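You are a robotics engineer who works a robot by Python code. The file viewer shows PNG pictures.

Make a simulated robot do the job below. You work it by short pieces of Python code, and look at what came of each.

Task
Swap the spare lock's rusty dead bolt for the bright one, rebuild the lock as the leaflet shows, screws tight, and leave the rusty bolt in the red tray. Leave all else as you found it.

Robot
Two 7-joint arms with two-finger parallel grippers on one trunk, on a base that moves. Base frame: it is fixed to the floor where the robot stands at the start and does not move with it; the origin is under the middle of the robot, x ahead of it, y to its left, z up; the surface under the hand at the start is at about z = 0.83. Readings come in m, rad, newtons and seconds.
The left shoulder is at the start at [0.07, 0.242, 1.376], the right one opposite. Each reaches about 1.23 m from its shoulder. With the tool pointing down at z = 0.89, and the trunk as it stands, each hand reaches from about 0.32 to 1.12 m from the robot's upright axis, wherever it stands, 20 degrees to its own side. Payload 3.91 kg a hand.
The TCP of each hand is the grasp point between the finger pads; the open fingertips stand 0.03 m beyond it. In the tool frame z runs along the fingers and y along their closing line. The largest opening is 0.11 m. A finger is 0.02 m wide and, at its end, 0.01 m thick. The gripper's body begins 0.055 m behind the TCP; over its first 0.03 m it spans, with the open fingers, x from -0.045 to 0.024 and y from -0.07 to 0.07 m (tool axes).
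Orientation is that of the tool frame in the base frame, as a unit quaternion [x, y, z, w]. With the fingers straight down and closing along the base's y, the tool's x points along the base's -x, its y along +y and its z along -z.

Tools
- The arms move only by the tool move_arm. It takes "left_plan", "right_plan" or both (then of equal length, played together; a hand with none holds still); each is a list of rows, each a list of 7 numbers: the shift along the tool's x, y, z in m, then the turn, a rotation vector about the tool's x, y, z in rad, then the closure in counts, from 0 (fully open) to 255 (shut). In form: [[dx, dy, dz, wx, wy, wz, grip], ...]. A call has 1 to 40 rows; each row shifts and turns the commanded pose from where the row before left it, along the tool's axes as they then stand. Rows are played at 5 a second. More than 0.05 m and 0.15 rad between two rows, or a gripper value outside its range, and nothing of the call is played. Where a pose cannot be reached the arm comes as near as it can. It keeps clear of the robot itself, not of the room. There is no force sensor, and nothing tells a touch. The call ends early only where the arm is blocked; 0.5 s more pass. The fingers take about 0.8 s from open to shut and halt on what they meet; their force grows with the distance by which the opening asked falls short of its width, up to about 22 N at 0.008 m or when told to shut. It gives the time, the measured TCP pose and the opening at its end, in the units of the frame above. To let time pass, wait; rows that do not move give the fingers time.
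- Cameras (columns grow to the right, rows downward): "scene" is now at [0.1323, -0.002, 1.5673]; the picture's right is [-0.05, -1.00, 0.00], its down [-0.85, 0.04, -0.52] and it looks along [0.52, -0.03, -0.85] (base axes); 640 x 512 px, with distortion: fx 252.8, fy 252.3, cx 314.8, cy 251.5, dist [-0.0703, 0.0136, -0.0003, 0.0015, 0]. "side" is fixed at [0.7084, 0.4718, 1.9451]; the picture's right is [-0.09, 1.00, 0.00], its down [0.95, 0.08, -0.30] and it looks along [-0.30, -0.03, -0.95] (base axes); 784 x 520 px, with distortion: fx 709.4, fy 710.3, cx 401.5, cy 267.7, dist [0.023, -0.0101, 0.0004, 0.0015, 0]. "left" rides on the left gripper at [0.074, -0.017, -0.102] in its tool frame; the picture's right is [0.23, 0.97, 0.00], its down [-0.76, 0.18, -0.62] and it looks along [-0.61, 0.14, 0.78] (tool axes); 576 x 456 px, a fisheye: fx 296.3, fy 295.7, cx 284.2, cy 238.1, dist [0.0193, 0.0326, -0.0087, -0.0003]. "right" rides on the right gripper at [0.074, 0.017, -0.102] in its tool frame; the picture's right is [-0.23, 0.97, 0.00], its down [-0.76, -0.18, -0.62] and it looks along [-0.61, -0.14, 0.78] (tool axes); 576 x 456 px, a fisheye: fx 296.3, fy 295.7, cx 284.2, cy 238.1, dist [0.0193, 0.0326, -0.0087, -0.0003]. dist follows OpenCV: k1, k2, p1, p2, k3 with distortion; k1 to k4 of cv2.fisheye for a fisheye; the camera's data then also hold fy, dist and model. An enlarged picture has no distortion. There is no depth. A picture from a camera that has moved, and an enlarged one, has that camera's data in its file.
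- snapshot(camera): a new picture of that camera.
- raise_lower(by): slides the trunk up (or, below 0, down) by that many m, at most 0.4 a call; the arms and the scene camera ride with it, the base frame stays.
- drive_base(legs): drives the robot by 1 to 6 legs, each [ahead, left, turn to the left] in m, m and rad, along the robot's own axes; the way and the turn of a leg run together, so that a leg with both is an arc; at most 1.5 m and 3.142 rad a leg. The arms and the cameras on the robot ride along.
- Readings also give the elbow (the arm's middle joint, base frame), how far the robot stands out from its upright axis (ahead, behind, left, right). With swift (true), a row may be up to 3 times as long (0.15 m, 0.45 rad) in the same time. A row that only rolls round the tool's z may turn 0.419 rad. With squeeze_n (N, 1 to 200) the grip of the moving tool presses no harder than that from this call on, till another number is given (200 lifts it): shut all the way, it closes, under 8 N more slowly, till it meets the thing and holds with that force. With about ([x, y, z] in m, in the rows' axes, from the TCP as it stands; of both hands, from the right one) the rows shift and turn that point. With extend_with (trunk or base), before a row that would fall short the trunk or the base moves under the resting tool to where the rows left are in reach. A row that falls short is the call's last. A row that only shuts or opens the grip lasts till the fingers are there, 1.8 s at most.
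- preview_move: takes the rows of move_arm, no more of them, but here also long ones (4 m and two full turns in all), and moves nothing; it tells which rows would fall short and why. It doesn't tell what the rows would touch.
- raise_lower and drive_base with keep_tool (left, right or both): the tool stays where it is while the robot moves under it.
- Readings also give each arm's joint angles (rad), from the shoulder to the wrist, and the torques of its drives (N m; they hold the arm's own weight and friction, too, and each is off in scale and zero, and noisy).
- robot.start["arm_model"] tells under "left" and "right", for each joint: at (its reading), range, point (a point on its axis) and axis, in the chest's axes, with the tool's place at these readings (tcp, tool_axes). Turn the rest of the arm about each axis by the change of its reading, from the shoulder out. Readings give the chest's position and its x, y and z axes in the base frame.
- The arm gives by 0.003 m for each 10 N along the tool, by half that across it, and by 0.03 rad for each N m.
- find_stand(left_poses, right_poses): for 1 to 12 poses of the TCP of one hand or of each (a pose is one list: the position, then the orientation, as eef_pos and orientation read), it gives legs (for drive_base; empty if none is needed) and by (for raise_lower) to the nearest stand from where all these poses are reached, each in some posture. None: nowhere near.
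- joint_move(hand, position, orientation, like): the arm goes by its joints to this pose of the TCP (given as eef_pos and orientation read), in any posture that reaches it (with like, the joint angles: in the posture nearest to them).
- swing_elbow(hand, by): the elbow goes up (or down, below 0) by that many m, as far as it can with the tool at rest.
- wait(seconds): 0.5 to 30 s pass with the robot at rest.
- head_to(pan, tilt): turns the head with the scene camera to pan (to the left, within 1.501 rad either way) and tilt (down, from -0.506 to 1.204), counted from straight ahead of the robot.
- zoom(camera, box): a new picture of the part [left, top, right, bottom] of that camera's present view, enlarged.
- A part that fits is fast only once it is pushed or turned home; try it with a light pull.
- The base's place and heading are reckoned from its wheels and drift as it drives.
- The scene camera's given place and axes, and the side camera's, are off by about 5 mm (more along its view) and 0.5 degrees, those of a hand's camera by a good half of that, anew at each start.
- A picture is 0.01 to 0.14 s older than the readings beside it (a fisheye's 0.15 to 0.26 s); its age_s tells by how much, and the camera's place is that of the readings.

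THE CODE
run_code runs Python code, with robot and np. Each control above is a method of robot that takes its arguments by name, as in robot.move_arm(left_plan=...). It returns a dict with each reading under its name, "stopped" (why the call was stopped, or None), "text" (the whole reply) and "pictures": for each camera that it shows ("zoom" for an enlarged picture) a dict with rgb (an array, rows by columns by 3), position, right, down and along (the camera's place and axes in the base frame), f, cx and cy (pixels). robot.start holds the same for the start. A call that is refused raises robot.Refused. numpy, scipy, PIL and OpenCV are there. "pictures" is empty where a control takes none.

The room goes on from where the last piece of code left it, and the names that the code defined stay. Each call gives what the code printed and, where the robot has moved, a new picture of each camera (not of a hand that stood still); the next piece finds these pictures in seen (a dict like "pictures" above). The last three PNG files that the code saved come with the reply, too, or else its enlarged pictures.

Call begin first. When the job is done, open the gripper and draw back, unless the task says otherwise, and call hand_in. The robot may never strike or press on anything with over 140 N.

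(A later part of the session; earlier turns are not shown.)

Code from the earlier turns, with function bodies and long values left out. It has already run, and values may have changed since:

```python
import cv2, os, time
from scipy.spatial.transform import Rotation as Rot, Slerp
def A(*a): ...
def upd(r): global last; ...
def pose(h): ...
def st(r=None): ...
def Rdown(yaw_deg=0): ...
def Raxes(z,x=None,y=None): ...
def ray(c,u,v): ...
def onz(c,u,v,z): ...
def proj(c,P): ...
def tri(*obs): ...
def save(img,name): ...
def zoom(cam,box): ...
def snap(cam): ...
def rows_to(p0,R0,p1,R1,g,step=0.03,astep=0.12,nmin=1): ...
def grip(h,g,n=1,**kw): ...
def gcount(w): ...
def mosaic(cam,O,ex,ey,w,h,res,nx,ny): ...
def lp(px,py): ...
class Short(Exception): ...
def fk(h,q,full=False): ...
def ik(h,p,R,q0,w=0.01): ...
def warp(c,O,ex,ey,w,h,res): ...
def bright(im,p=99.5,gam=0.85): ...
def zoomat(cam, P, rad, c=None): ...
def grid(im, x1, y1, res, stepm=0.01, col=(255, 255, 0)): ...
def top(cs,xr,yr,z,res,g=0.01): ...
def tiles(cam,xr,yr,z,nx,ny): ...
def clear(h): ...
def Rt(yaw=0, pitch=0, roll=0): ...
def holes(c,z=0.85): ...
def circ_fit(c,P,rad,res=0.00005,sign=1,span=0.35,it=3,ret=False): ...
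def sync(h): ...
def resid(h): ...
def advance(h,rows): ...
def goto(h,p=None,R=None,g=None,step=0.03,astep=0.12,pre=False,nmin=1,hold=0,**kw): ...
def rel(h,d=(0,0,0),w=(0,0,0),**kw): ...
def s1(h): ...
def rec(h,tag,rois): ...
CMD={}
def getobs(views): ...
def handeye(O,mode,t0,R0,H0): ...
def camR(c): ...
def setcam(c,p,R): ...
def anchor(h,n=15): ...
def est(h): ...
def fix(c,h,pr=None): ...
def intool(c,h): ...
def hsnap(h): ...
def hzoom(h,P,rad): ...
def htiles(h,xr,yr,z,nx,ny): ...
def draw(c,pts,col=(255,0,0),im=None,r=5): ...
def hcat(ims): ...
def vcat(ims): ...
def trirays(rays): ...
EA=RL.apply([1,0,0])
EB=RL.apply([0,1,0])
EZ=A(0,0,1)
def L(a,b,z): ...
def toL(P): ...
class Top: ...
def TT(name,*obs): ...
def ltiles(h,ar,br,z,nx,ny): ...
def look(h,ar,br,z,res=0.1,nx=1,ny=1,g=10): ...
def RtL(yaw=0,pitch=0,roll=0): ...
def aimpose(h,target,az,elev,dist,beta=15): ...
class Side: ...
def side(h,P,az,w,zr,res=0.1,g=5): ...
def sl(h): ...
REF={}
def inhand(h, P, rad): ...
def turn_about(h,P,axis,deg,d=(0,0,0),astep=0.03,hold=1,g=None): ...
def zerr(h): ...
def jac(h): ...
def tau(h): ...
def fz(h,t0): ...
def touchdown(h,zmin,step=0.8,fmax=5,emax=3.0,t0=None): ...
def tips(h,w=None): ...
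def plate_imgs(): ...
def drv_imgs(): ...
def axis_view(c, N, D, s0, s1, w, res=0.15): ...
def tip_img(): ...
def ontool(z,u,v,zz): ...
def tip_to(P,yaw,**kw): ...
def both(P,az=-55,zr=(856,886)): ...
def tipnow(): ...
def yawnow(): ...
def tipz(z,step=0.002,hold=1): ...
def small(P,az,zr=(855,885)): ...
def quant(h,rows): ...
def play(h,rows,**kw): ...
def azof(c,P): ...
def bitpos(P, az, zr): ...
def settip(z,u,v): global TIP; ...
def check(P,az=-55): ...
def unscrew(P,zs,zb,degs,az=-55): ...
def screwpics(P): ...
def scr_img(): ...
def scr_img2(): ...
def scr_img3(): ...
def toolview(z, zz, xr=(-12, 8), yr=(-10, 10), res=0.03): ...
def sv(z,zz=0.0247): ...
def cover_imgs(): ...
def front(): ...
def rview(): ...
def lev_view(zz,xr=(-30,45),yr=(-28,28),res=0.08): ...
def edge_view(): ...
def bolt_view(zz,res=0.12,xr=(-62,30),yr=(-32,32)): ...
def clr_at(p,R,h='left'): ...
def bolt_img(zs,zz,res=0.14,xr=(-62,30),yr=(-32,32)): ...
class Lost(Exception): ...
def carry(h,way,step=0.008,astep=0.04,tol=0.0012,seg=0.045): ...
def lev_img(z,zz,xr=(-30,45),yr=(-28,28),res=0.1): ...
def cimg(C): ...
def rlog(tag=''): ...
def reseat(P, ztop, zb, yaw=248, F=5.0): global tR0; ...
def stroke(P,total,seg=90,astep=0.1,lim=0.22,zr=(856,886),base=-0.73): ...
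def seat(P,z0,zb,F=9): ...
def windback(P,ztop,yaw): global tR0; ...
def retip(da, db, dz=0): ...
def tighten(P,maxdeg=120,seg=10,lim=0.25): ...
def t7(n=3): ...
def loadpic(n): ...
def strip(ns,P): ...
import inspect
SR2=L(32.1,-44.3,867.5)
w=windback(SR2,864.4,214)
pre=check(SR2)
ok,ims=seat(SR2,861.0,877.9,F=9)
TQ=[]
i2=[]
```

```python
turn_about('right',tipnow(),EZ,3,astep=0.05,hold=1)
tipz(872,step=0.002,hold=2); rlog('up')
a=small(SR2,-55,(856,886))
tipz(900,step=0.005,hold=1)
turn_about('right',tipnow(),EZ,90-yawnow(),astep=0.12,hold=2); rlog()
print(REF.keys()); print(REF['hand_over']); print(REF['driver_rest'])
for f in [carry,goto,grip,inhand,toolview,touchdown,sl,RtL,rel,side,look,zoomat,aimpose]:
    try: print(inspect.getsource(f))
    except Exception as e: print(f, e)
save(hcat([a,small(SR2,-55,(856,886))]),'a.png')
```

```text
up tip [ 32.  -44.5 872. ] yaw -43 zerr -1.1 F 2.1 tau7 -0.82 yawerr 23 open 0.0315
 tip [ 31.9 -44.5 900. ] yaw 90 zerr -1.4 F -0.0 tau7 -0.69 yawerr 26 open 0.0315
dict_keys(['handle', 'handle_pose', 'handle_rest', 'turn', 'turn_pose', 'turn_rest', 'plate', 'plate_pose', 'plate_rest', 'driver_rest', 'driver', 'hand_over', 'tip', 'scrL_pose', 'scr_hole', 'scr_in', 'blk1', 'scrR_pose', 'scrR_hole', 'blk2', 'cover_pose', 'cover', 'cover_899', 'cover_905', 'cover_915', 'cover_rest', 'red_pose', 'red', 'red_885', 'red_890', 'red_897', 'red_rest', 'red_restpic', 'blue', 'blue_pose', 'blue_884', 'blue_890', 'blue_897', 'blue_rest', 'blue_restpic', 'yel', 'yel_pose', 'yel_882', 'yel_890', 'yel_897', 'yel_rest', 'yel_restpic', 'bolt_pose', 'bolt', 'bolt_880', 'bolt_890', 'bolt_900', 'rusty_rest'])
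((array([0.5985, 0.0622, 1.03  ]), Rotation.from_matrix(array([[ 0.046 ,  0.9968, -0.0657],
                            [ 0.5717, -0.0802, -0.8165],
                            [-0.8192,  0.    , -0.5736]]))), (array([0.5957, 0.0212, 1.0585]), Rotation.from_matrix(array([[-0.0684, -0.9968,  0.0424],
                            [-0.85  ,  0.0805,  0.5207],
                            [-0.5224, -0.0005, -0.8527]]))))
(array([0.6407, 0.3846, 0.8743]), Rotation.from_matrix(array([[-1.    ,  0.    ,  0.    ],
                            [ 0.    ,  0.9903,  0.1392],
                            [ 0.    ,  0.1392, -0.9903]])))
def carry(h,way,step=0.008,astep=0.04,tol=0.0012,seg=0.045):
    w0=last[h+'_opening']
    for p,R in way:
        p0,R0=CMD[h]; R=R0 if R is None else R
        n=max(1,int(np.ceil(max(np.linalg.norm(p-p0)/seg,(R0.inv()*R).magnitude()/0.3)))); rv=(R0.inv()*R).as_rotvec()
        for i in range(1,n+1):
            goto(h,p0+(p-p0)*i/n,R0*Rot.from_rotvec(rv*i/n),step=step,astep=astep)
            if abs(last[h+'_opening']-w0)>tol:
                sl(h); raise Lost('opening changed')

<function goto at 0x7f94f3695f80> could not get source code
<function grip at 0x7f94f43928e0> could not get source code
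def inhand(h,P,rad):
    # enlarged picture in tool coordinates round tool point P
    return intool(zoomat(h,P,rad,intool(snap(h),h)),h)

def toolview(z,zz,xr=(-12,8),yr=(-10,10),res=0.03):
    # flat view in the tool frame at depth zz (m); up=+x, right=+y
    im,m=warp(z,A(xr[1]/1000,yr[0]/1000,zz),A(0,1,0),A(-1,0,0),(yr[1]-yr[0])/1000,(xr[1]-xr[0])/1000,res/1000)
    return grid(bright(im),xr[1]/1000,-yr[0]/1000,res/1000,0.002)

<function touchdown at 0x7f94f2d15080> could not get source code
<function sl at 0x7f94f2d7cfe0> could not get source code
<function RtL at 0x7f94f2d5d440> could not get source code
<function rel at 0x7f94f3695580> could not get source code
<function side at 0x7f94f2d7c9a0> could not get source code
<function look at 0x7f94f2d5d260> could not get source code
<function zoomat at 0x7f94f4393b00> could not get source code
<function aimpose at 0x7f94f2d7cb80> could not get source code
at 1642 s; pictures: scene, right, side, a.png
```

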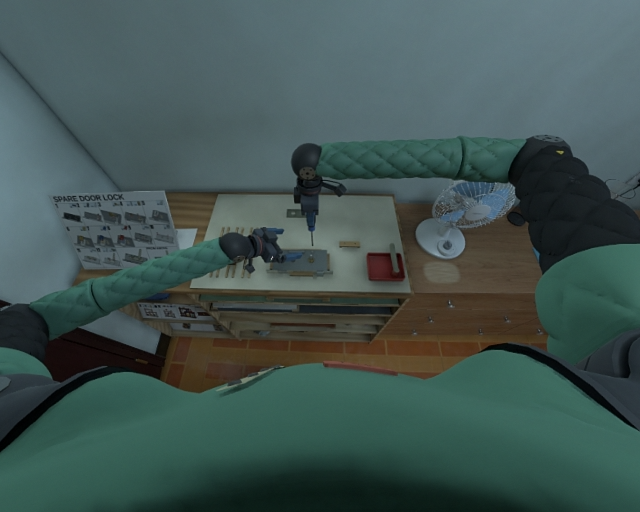

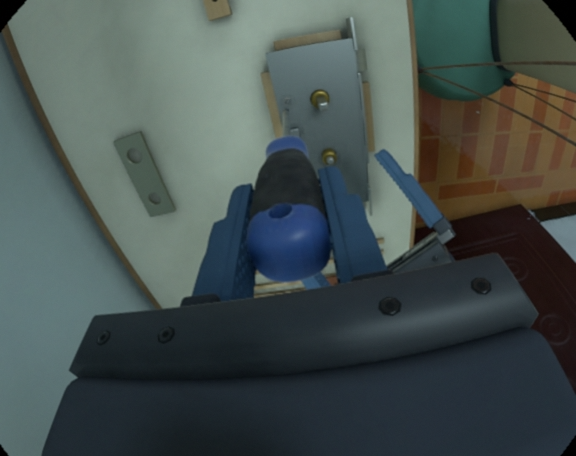

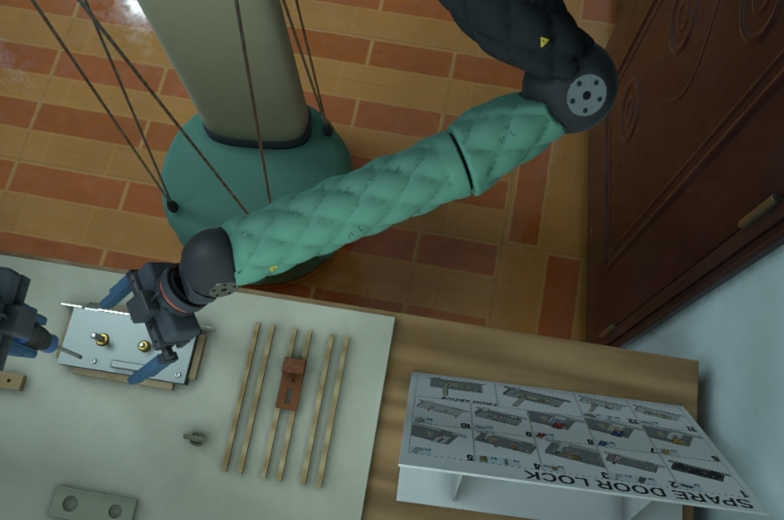

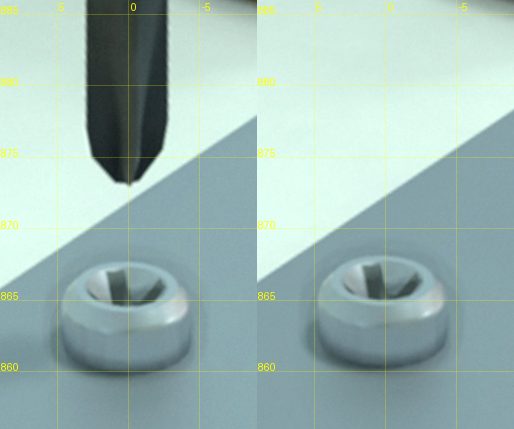

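```python
sl('left'); sl('right')
(pL,RL),(pR,RR)=REF['hand_over']
print(CMD['left'][1].as_matrix().round(2), (CMD['left'][1].inv()*RL).magnitude())
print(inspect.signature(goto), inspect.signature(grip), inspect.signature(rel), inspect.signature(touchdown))
p0=CMD['left'][0]
goto('left',p0+EB*0.05+EZ*0.06,step=0.012)
goto('left',pL-RL.apply([0,0,0.085]),RL,step=0.012,astep=0.06,hold=2); sl('left')
print(type(REF['driver']), REF['driver'].keys() if isinstance(REF['driver'],dict) else None)
```

```text
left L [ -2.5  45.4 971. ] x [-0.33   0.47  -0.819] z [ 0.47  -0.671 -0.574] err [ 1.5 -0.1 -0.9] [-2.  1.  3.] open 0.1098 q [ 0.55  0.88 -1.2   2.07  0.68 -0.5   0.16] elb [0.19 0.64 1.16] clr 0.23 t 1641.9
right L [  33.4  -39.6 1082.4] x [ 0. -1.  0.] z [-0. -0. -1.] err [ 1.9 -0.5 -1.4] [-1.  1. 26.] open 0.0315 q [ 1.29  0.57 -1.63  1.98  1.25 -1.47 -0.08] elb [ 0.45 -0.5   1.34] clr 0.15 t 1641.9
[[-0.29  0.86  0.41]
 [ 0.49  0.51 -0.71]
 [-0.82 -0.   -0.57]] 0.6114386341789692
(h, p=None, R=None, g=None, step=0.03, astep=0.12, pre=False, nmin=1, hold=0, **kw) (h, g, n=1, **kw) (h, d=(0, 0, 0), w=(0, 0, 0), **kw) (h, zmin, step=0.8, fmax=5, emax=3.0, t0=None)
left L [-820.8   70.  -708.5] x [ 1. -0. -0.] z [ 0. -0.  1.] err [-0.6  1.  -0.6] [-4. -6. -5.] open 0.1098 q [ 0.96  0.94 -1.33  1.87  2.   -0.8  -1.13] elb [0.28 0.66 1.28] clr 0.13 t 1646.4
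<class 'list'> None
at 1646 s; pictures: scene, left, side
```

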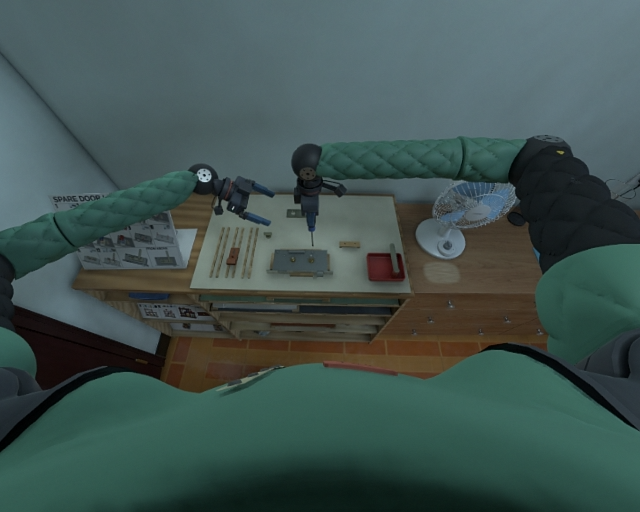

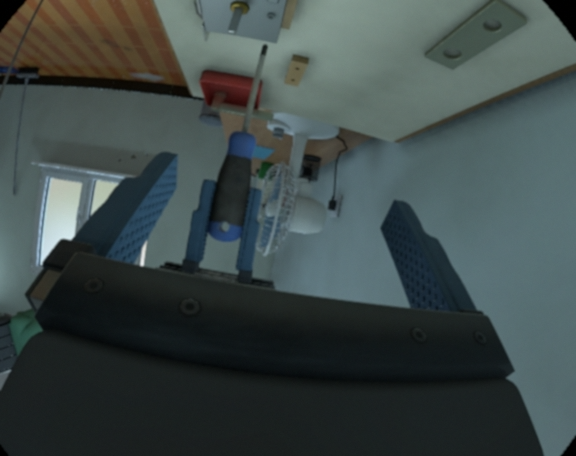

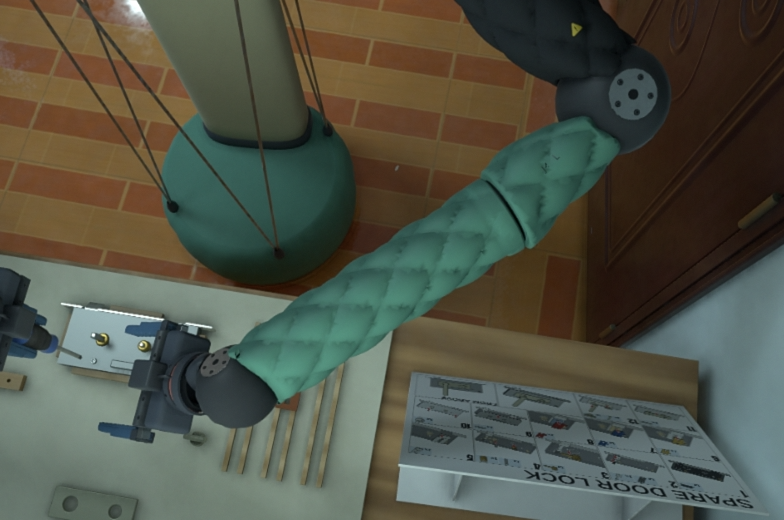

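```python
import types
hoLp,hoLR=REF['hand_over'][0]; hoRp,hoRR=REF['hand_over'][1]
def names(co):
    s=set(co.co_names)
    for c in co.co_consts:
        if isinstance(c,types.CodeType): s|=names(c)
    return s
G=dict(globals()); used={}
for n,f in G.items():
    cos=[]
    if isinstance(f,types.FunctionType) and f.__globals__ is globals(): cos=[f.__code__]
    elif isinstance(f,type) and f.__name__ in ('Top','Side'): cos=[m.__code__ for m in vars(f).values() if isinstance(m,types.FunctionType)]
    for co in cos:
        for k in names(co):
            if k in G and not callable(G[k]) and not isinstance(G[k],types.ModuleType): used.setdefault(k,[]).append(n)
print({k:(v if len(v)<5 else len(v)) for k,v in used.items()})
print(EA,EB,np.degrees(np.arctan2(EA[1],EA[0])))
RL=Rot.from_euler('z',np.arctan2(EA[1],EA[0]))
print(toL(hoLp),toL(SR2),L(70,40,1030)); sl('left'); sl('right')
```

```text
{'last': 14, 'robot': 5, 'CMD': 17, 'G': ['goto', 'grip', 'turn_about'], 'ey': ['lp', 'clear', 'clr_at'], 'O': ['lp', 'Side', 'Side'], 'ex': 5, 'T': ['fk', 'ik', 'handeye'], 'AM': ['fk', 'ik'], 'VIEWS': ['rec'], 'FAN': ['clear'], 'TL': ['clear', 'clr_at'], 'RES': ['sync', 'anchor', '_play0'], 'HE': ['fix', 'intool', 'aimpose', 'f'], 'EB': ['L', 'Top', 'retip'], 'EZ': 10, 'EA': ['L', 'Top', 'retip'], 'LO': ['L', 'toL'], 'RL': 5, 'cs': 5, 'im': 8, 'z': ['Top', 'Top', 'Top'], 'P': ['Top', 'Side'], 'LY': ['RtL'], 'n': ['Side'], 'TIP': ['tip_to', 'tipnow', 'settip', 'retip'], 'tR0': ['rlog', 'reseat', 'seat', 'windback'], 'D': ['loadpic']}
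[ 0.9968 -0.0802  0.    ] [0.0802 0.9968 0.    ] -4.6000000000000005
[  70.   40. 1030.] [ 32.1 -44.3 867.5] [0.5985 0.0622 1.03  ]
left L [  70.   109.6 1078.8] x [-0.     0.574 -0.819] z [-0.    -0.819 -0.574] err [1.  0.1 0.8] [-6.  2.  6.] open 0.1098 q [ 0.96  0.94 -1.33  1.87  2.   -0.8  -1.13] elb [0.28 0.66 1.28] clr 0.13 t 1646.4
right L [  33.4  -39.6 1082.4] x [ 0. -1.  0.] z [-0. -0. -1.] err [ 1.8 -0.6 -1.5] [-1.  1. 24.] open 0.0315 q [ 1.28  0.57 -1.63  1.98  1.25 -1.47 -0.08] elb [ 0.44 -0.5   1.34] clr 0.16 t 1646.4
at 1646 s; pictures: none, as the robot has not moved
```

```python
_old=G; G=_old['G']; print(G)
for _k in ['n','f','k','co','cos','used','RR','pL','pR','p0','a','v','w']:
    print(_k, type(_old.get(_k)))
print(sorted(k for k in _old if not k.startswith('_') and not isinstance(_old[k],(types.FunctionType,types.ModuleType))))
print([type(x) for x in REF['driver']])
```

```text
{'left': 0, 'right': 255}
n <class 'str'>
f <class 'function'>
k <class 'int'>
co <class 'NoneType'>
cos <class 'NoneType'>
used <class 'NoneType'>
RR <class 'scipy.spatial.transform._rotation.Rotation'>
pL <class 'numpy.ndarray'>
pR <class 'numpy.ndarray'>
p0 <class 'numpy.ndarray'>
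a <class 'numpy.ndarray'>
v <class 'numpy.ndarray'>
w <class 'numpy.ndarray'>
['AM', 'B', 'B2', 'BR', 'C', 'C0', 'CMD', 'D', 'D2', 'EA', 'EB', 'EZ', 'FAN', 'FI', 'G', 'H', 'H0', 'H1', 'H2', 'HE', 'I', 'I0', 'IN', 'LIB', 'LIB10', 'LIB11', 'LIB12', 'LIB13', 'LIB2', 'LIB3', 'LIB4', 'LIB5', 'LIB6', 'LIB7', 'LIB8', 'LIB9', 'LO', 'LV', 'LY', 'Lost', 'N', 'N2', 'N3', 'O', 'OL', 'OR', 'P', 'PT', 'Pax', 'Pg', 'Pn', 'R', 'R0L', 'R0R', 'REF', 'RES', 'RL', 'ROI', 'RR', 'RV', 'Rg', 'Rl', 'Ro', 'Rot', 'Rr', 'S', 'S0', 'S1', 'S2', 'S3', 'SL', 'SL2', 'SR', 'SR2', 'SV', 'Sa', 'Short', 'Side', 'Slerp', 'T', 'T1', 'T2', 'T3', 'TIP', 'TL', 'TLf', 'TQ', 'TR', 'TRr', 'Ta', 'Tb', 'Tc', 'Td', 'Top', 'V', 'VIEWS', 'W', 'ZZ', 'a', 'ang', 'ax', 'az', 'b', 'b0', 'c', 'c0', 'c1', 'c2', 'c3', 'c4', 'c5', 'c6', 'cBL', 'cBR', 'cs', 'd', 'd0', 'd1', 'dist', 'dz', 'ex', 'ey', 'f0', 'f1', 'fs', 'g', 'h', 'hit', 'hoLR', 'hoLp', 'hoRR', 'hoRp', 'i', 'i0', 'i1', 'i2', 'im', 'im0', 'im1', 'im2', 'im3', 'ims', 'ims2', 'j', 'k', 'last', 'lg', 'log', 'm', 'n', 'nl', 'nr', 'off', 'ok', 'p', 'p0', 'pL', 'pR', 'pit', 'pl', 'po', 'pos', 'pre', 'pts', 'pulls', 'q', 'q1', 'r', 'r0', 'r1', 'robot', 'rol', 'row1', 'rows', 's', 'sA', 'sB', 'sd', 'seen', 'sel', 'sf', 'sol', 'solL', 'solR', 'stp', 't0', 't0L', 't0R', 't1', 't2', 'tR0', 'tail', 'tp', 'u', 'v', 'w', 'yaw', 'z', 'z0', 'z1', 'z2', 'z3', 'za', 'zb', 'zb_', 'zc', 'zd', 'ze', 'zl', 'zr', 'zs', 'zs_', 'zt', 'zt2', 'zt3', 'ztop', 'zz']
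[<class 'dict'>, <class 'dict'>]
at 1646 s; pictures: none, as the robot has not moved
```

```python
hoRp2=hoRp-hoRR.apply([0,0,0.007])
carry('right',[(CMD['right'][0]+EZ*0.005+EA*0.037,None),(hoRp2,hoRR)],step=0.008,astep=0.04); sl('right'); print('tip',toL(tipnow()))
goto('left',hoLp-hoLR.apply([0,0,0.04]),hoLR,g=gcount(0.06),step=0.008,hold=2); sl('left')
for z_ in REF['driver']: print({k:(v.shape if k=='rgb' else np.round(v,3)) for k,v in z_.items() if k in ('rgb','position','along','f')})
save(hcat([bright(z_['rgb']) for z_ in REF['driver']]),'a.png')
```

```text
right L [  70.6   -4.7 1064.4] x [ 0.    -0.853 -0.523] z [ 0.001  0.523 -0.853] err [ 1.  -1.7 -0. ] [-4. -4. 29.] open 0.0315 q [ 1.1   0.66 -1.47  1.92  1.3  -0.99 -0.32] elb [ 0.39 -0.55  1.28] clr 0.12 t 1651.4
tip [ 69.2247  86.5202 906.384 ]
left L [  70.    72.7 1053. ] x [-0.     0.574 -0.819] z [-0.    -0.819 -0.574] err [-0.1  0.1  0.8] [-1. -5.  2.] open 0.0804 q [ 0.95  0.88 -1.36  1.85  1.94 -0.76 -1.11] elb [0.3  0.64 1.27] clr 0.14 t 1653.4
{'position': array([ 0.071, -0.017, -0.1  ]), 'along': array([-0.607,  0.135,  0.783]), 'f': np.float64(494.0), 'rgb': (576, 576, 3)}
{'position': array([ 0.071, -0.017, -0.1  ]), 'along': array([-0.607,  0.135,  0.783]), 'f': np.float64(967.2), 'rgb': (576, 576, 3)}
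at 1653 s; pictures: scene, right, left, side, a.png
```

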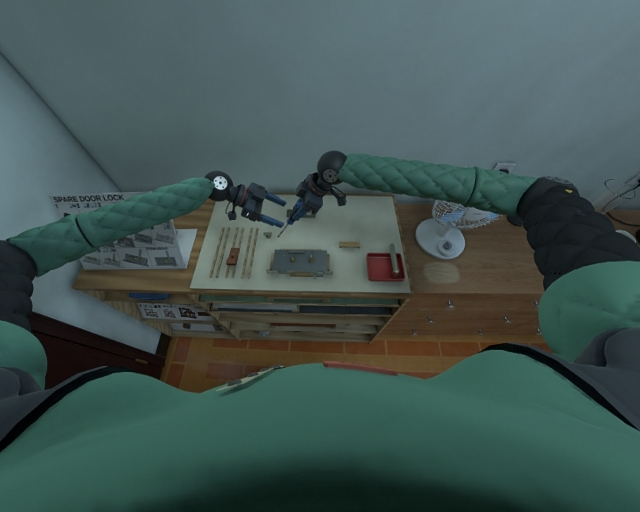

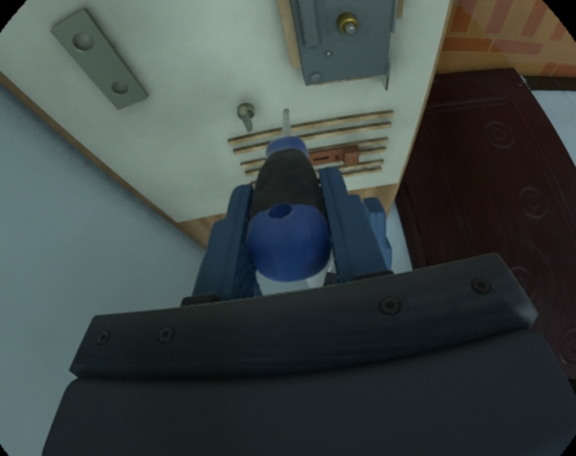

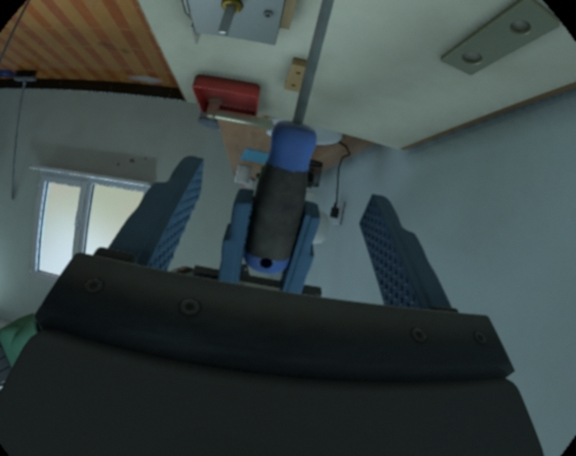

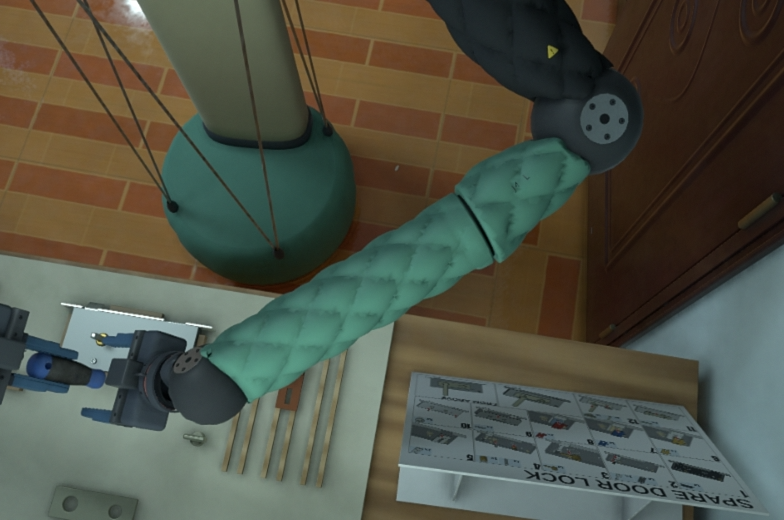

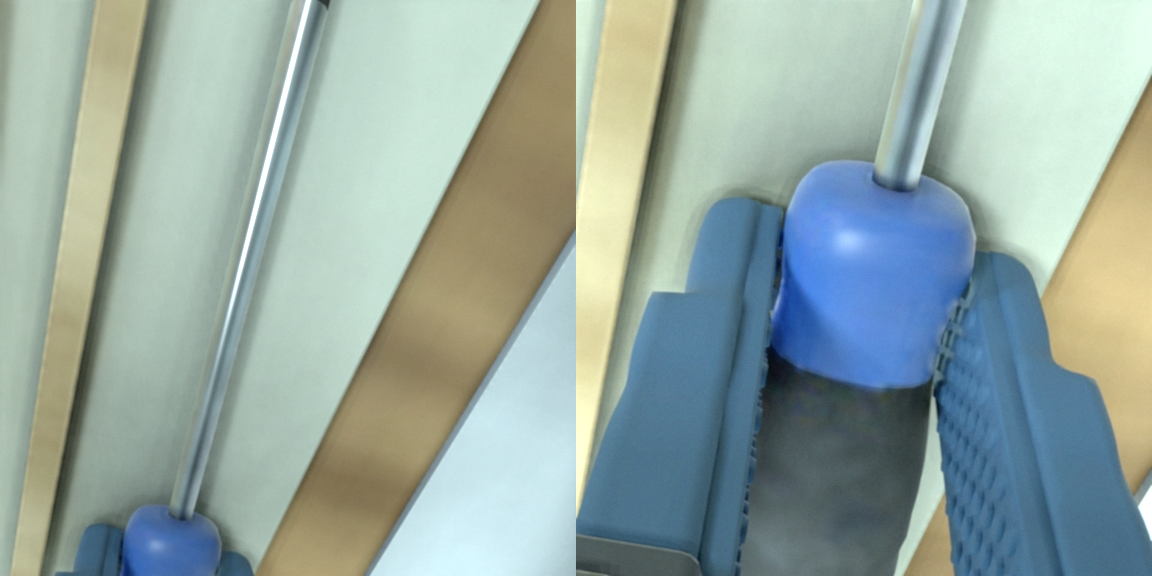

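```python
grip('left',gcount(0.052),n=3,squeeze_n=200)
goto('left',hoLp,hoLR,step=0.005,hold=3); sl('left')
def like(h,ref,size=None):
    # present picture of hand camera h, redrawn as the reference (tool-frame) view
    Pc=np.array(ref['position'])+np.array(ref['along'])*0.13
    now=inhand(h,Pc,0.13*288/ref['f']*1.15)
    H_,W_=ref['rgb'].shape[:2]
    u,v=np.meshgrid(np.arange(W_),np.arange(H_))
    d_=((u-ref['cx'])/ref['f'])[...,None]*np.array(ref['right'])+((v-ref['cy'])/ref['f'])[...,None]*np.array(ref['down'])+np.array(ref['along'])
    x_=d_@np.array(now['right']); y_=d_@np.array(now['down']); z_=d_@np.array(now['along'])
    return cv2.remap(now['rgb'],(now['f']*x_/z_+now['cx']).astype(np.float32),(now['f']*y_/z_+now['cy']).astype(np.float32),cv2.INTER_LINEAR)
def cmp(h,ref):
    a_=bright(like(h,ref)); b_=bright(ref['rgb'])
    return hcat([a_,b_,(a_//2+b_//2)])
save(vcat([cmp('left',REF['driver'][1]),cmp('left',REF['driver'][0])]),'a.png')
```

```text
opening 0.0528
left L [  70.   40. 1030.] x [-0.     0.574 -0.819] z [-0.    -0.819 -0.574] err [ 0.4  1.5 -0. ] [-1.  2.  8.] open 0.0528 q [ 0.94  0.82 -1.4   1.83  1.91 -0.72 -1.09] elb [0.31 0.61 1.25] clr 0.15 t 1657.4
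at 1657 s; pictures: scene, left, side, a.png
```

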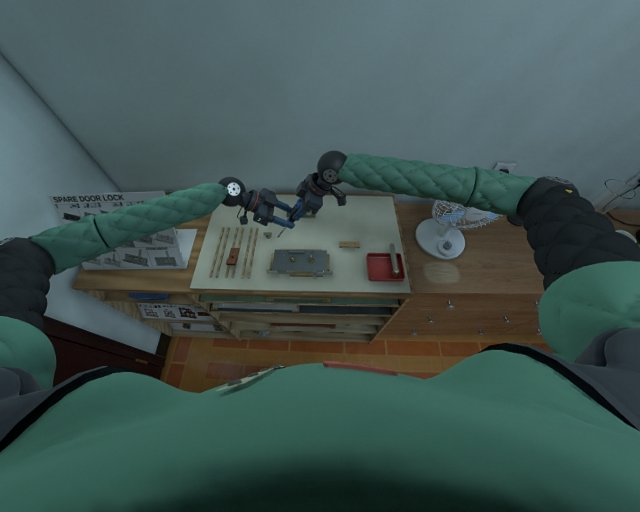

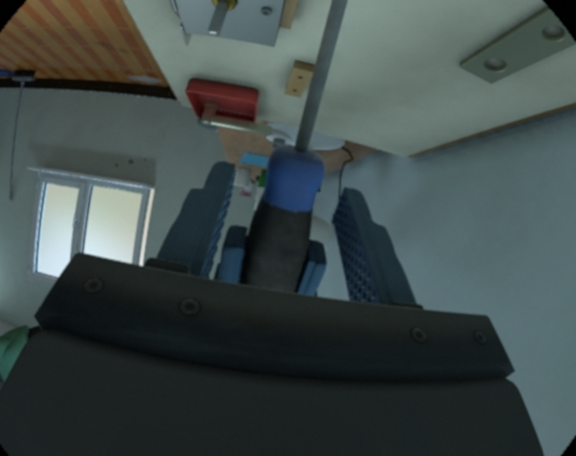

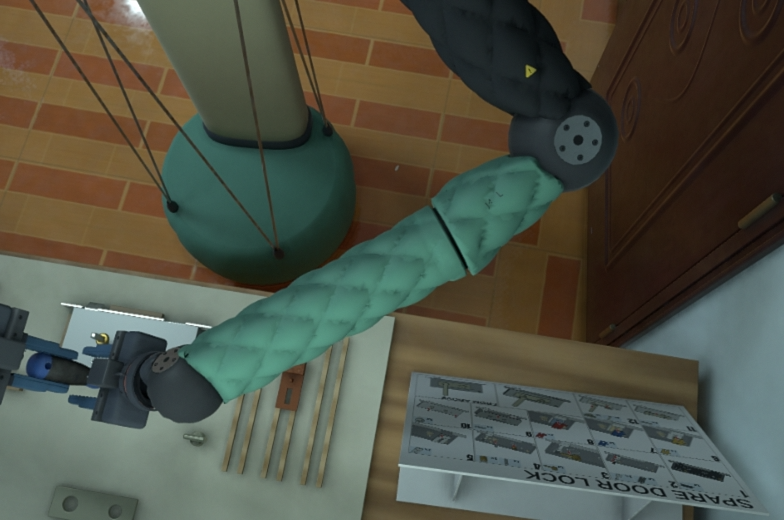

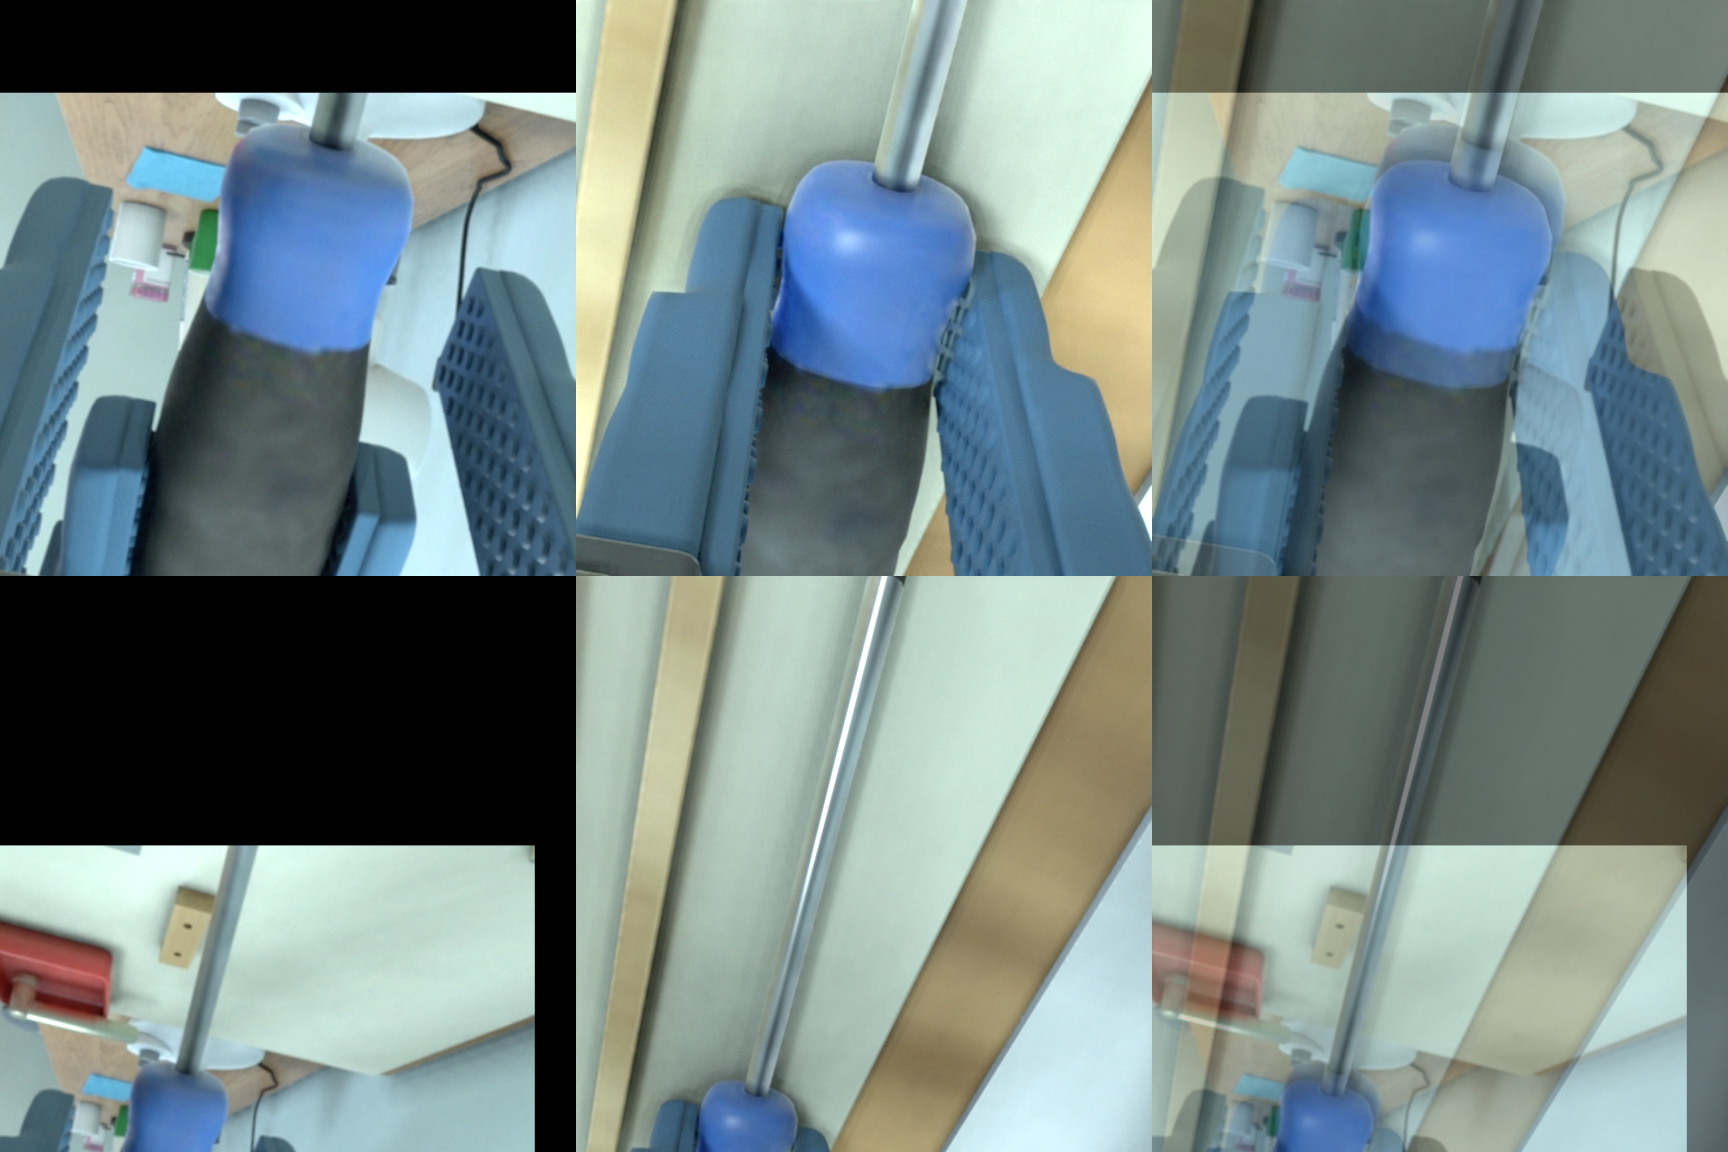

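```python
goto('left',hoLp+hoLR.apply([0.004,0.0003,0.003]),hoLR,step=0.002,hold=3); sl('left')
c_=zoomat('scene',hoLp+hoLR.apply([0,0,0.02]),0.09)
save(vcat([cmp('left',REF['driver'][1]),bright(c_['rgb'])]),'a.png')
```

```text
left L [  70.3   39.8 1025. ] x [-0.     0.574 -0.819] z [-0.    -0.819 -0.574] err [-0.5 -0.8 -1. ] [-6.  2.  6.] open 0.0528 q [ 0.93  0.82 -1.4   1.82  1.91 -0.72 -1.09] elb [0.31 0.61 1.25] clr 0.15 t 1658.7
at 1659 s; pictures: scene, left, side, a.png
```

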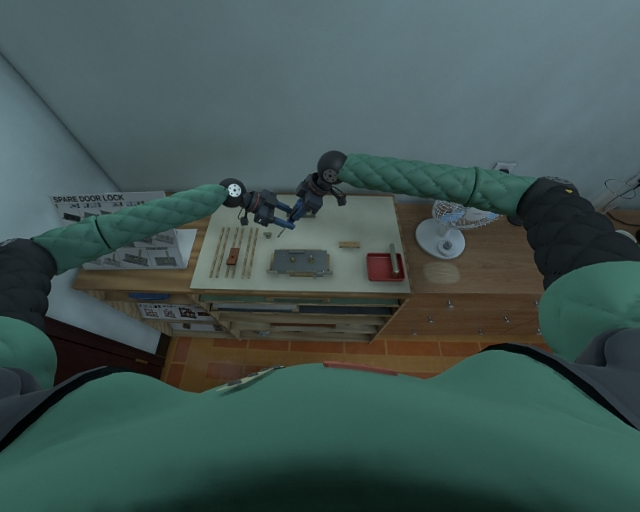

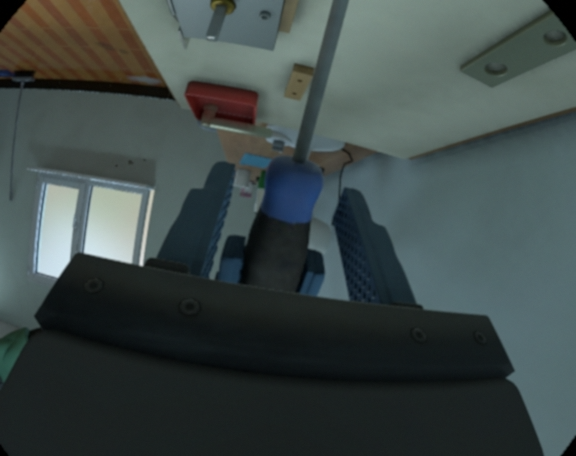

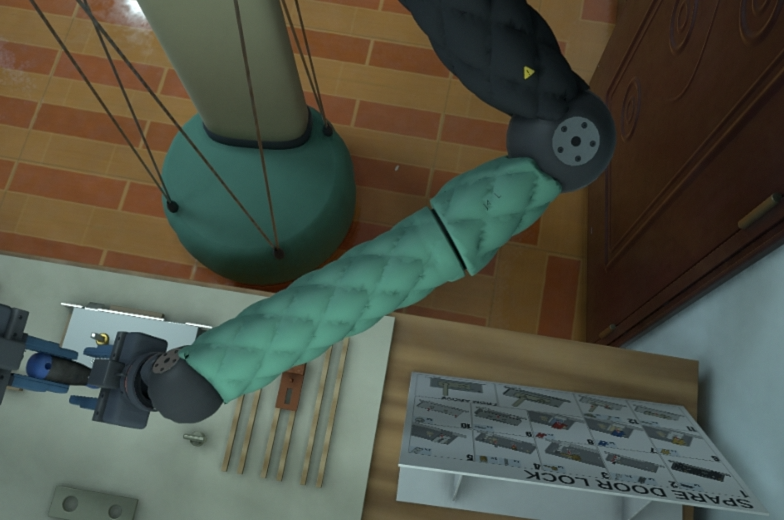

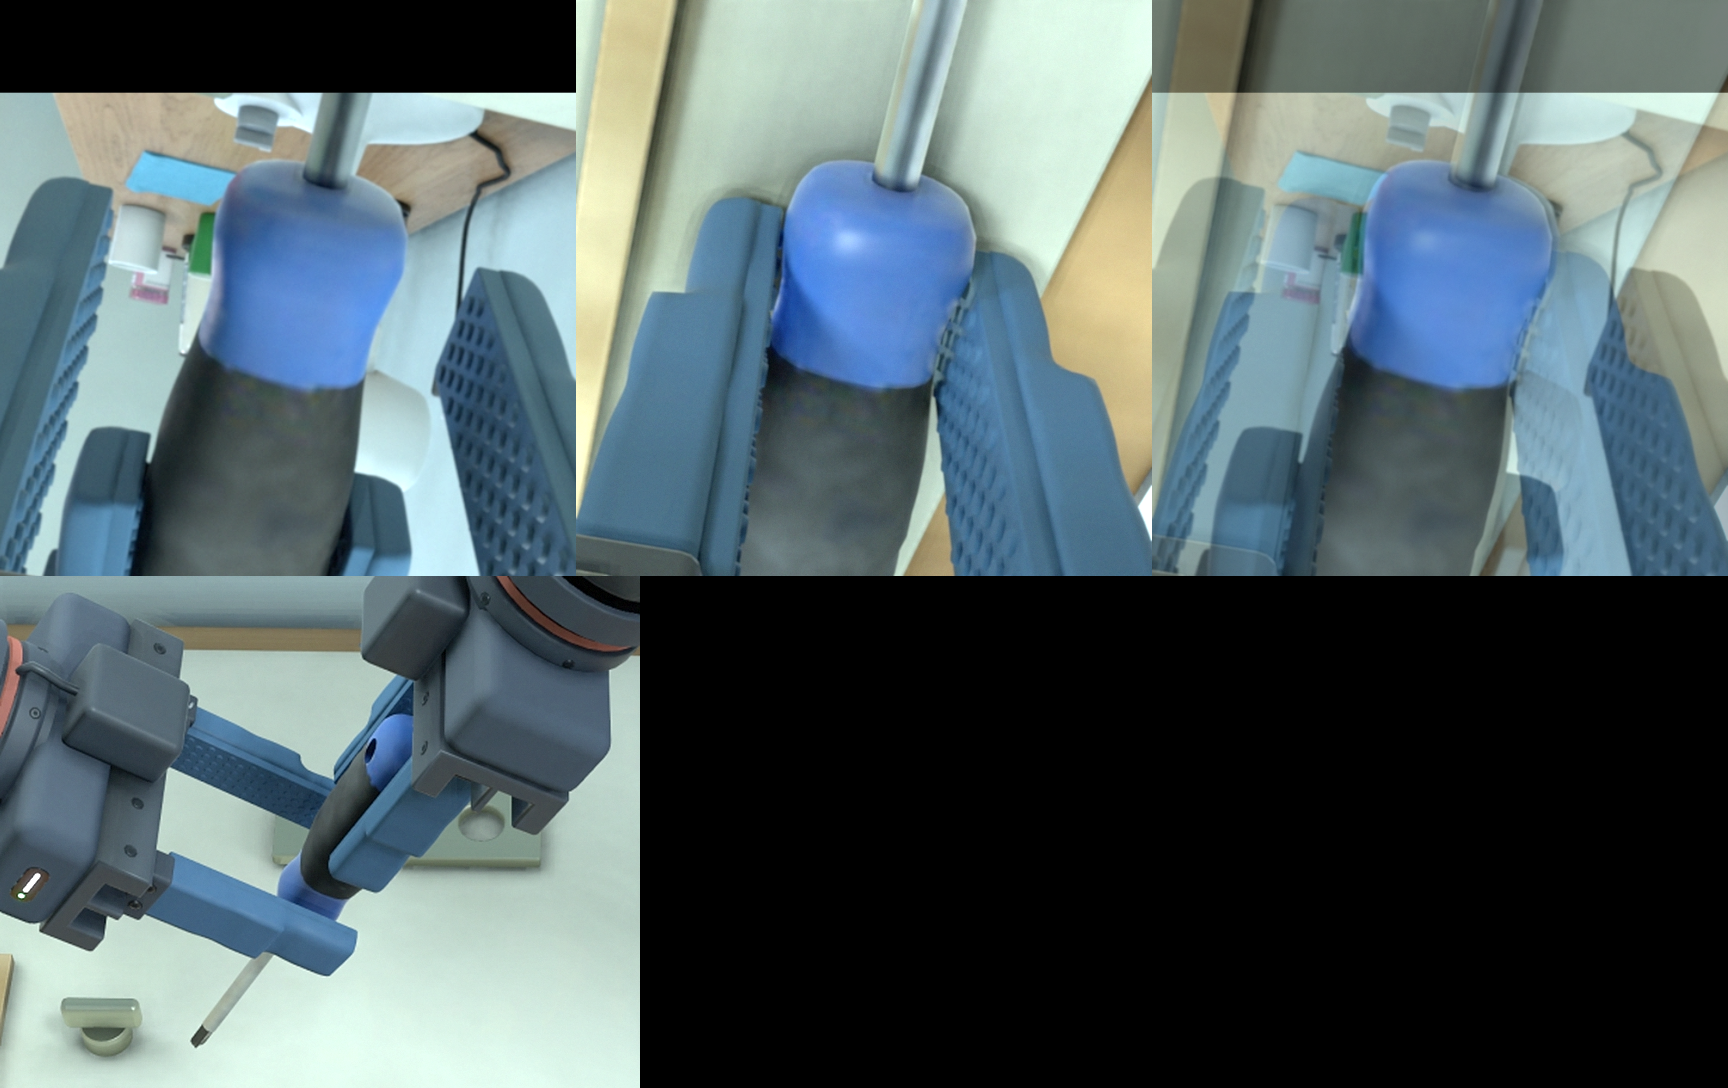

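```python
grip('left',gcount(0.032),n=2); grip('left',255,n=4,squeeze_n=200); sl('left'); sl('right')
save(cmp('left',REF['driver'][1]),'a.png')
```

```text
opening 0.0325
opening 0.0262
left L [  70.3   39.8 1025. ] x [-0.     0.574 -0.819] z [-0.    -0.819 -0.574] err [-0.1 -1.  -0.9] [-6. -4.  1.] open 0.0262 q [ 0.93  0.82 -1.39  1.82  1.9  -0.72 -1.1 ] elb [0.31 0.61 1.25] clr 0.15 t 1660.7
right L [  70.6   -4.7 1064.4] x [ 0.    -0.853 -0.523] z [ 0.001  0.523 -0.853] err [ 1.1 -1.7  0.3] [-6. -3. 30.] open 0.0315 q [ 1.1   0.66 -1.47  1.92  1.3  -0.99 -0.32] elb [ 0.39 -0.55  1.27] clr 0.12 t 1660.7
at 1661 s; pictures: scene, left, side, a.png
```

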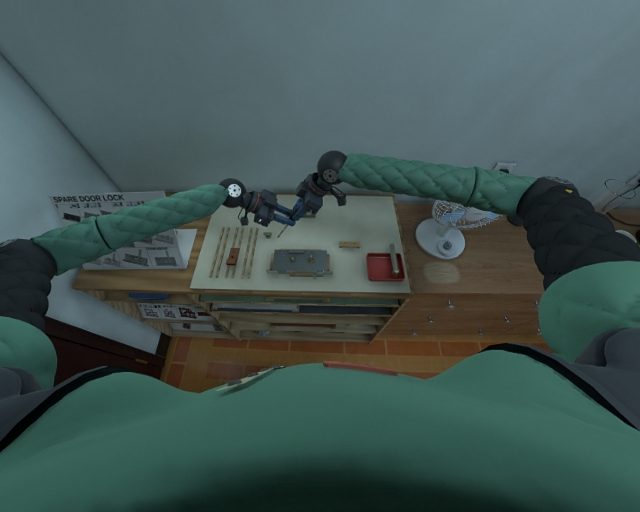

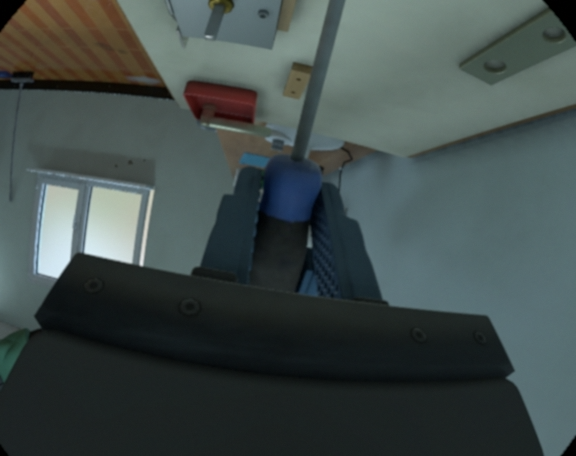

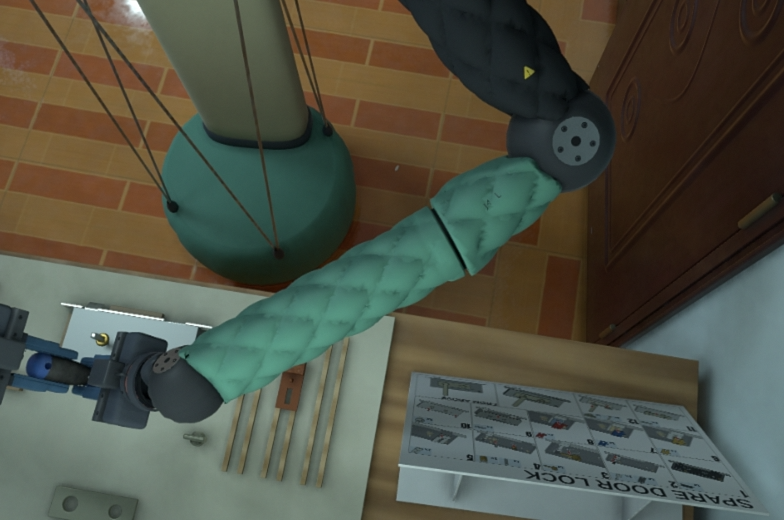

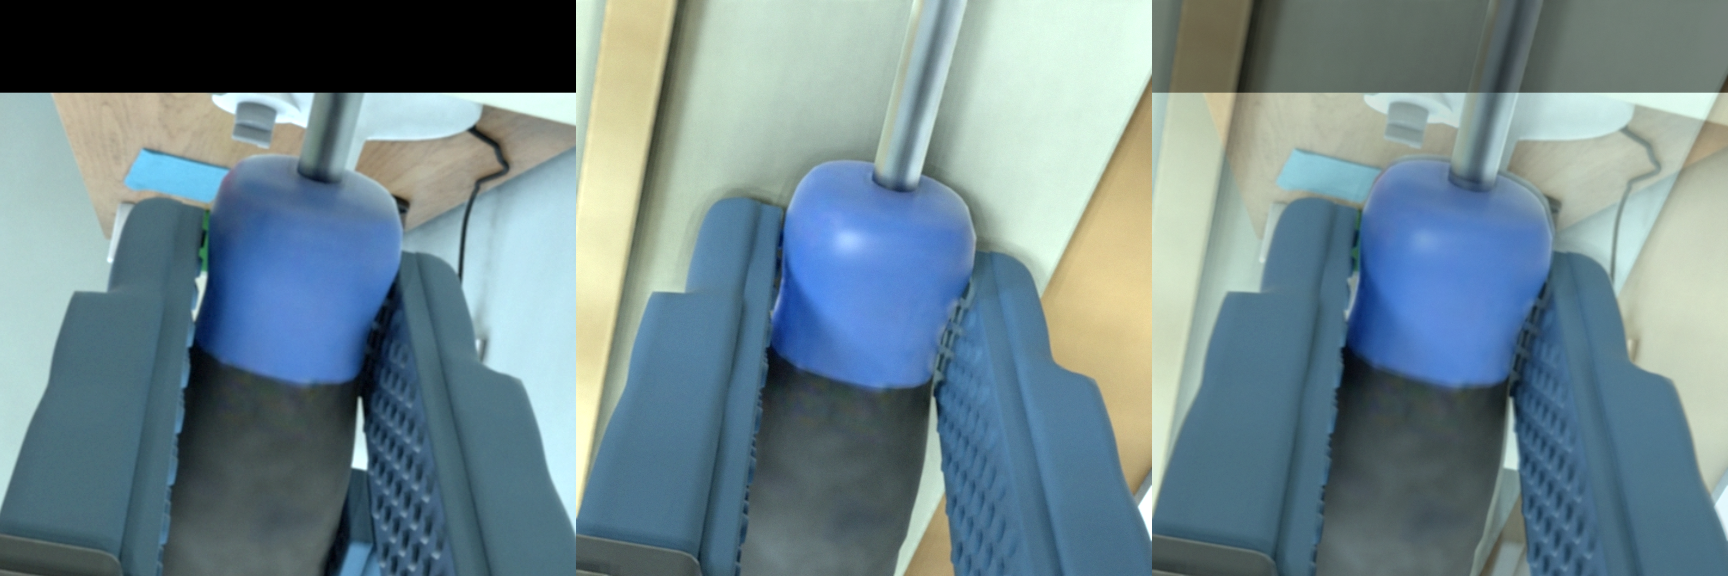

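```python
grip('right',gcount(0.040),n=3); grip('right',gcount(0.055),n=2); sl('left')
goto('right',CMD['right'][0]-hoRR.apply([0,0,0.085]),None,step=0.008,hold=1); sl('right'); sl('left')
c_=zoomat('scene',hoLp+hoLR.apply([0,0,0.02]),0.12)
save(vcat([cmp('left',REF['driver'][1]),bright(c_['rgb'])]),'a.png')
```

```text
opening 0.0397
opening 0.0543
left L [  70.3   39.8 1025. ] x [-0.     0.574 -0.819] z [-0.    -0.819 -0.574] err [-0.3 -1.  -1.1] [-6. -4.  1.] open 0.0262 q [ 0.93  0.82 -1.39  1.82  1.9  -0.72 -1.1 ] elb [0.31 0.61 1.25] clr 0.15 t 1662.9
right L [  70.5  -49.1 1136.9] x [ 0.    -0.853 -0.523] z [ 0.001  0.523 -0.853] err [ 1.9  0.7 -0.5] [-6. -3. 30.] open 0.0543 q [ 1.17  0.75 -1.42  2.01  1.41 -1.05 -0.33] elb [ 0.38 -0.58  1.31] clr 0.15 t 1666.2
left L [  70.3   39.8 1025. ] x [-0.     0.574 -0.819] z [-0.    -0.819 -0.574] err [-0.3 -2.1 -0.4] [-6. -4. -0.] open 0.0262 q [ 0.93  0.82 -1.39  1.82  1.9  -0.72 -1.09] elb [0.31 0.61 1.24] clr 0.15 t 1666.2
at 1666 s; pictures: scene, right, side, a.png
```

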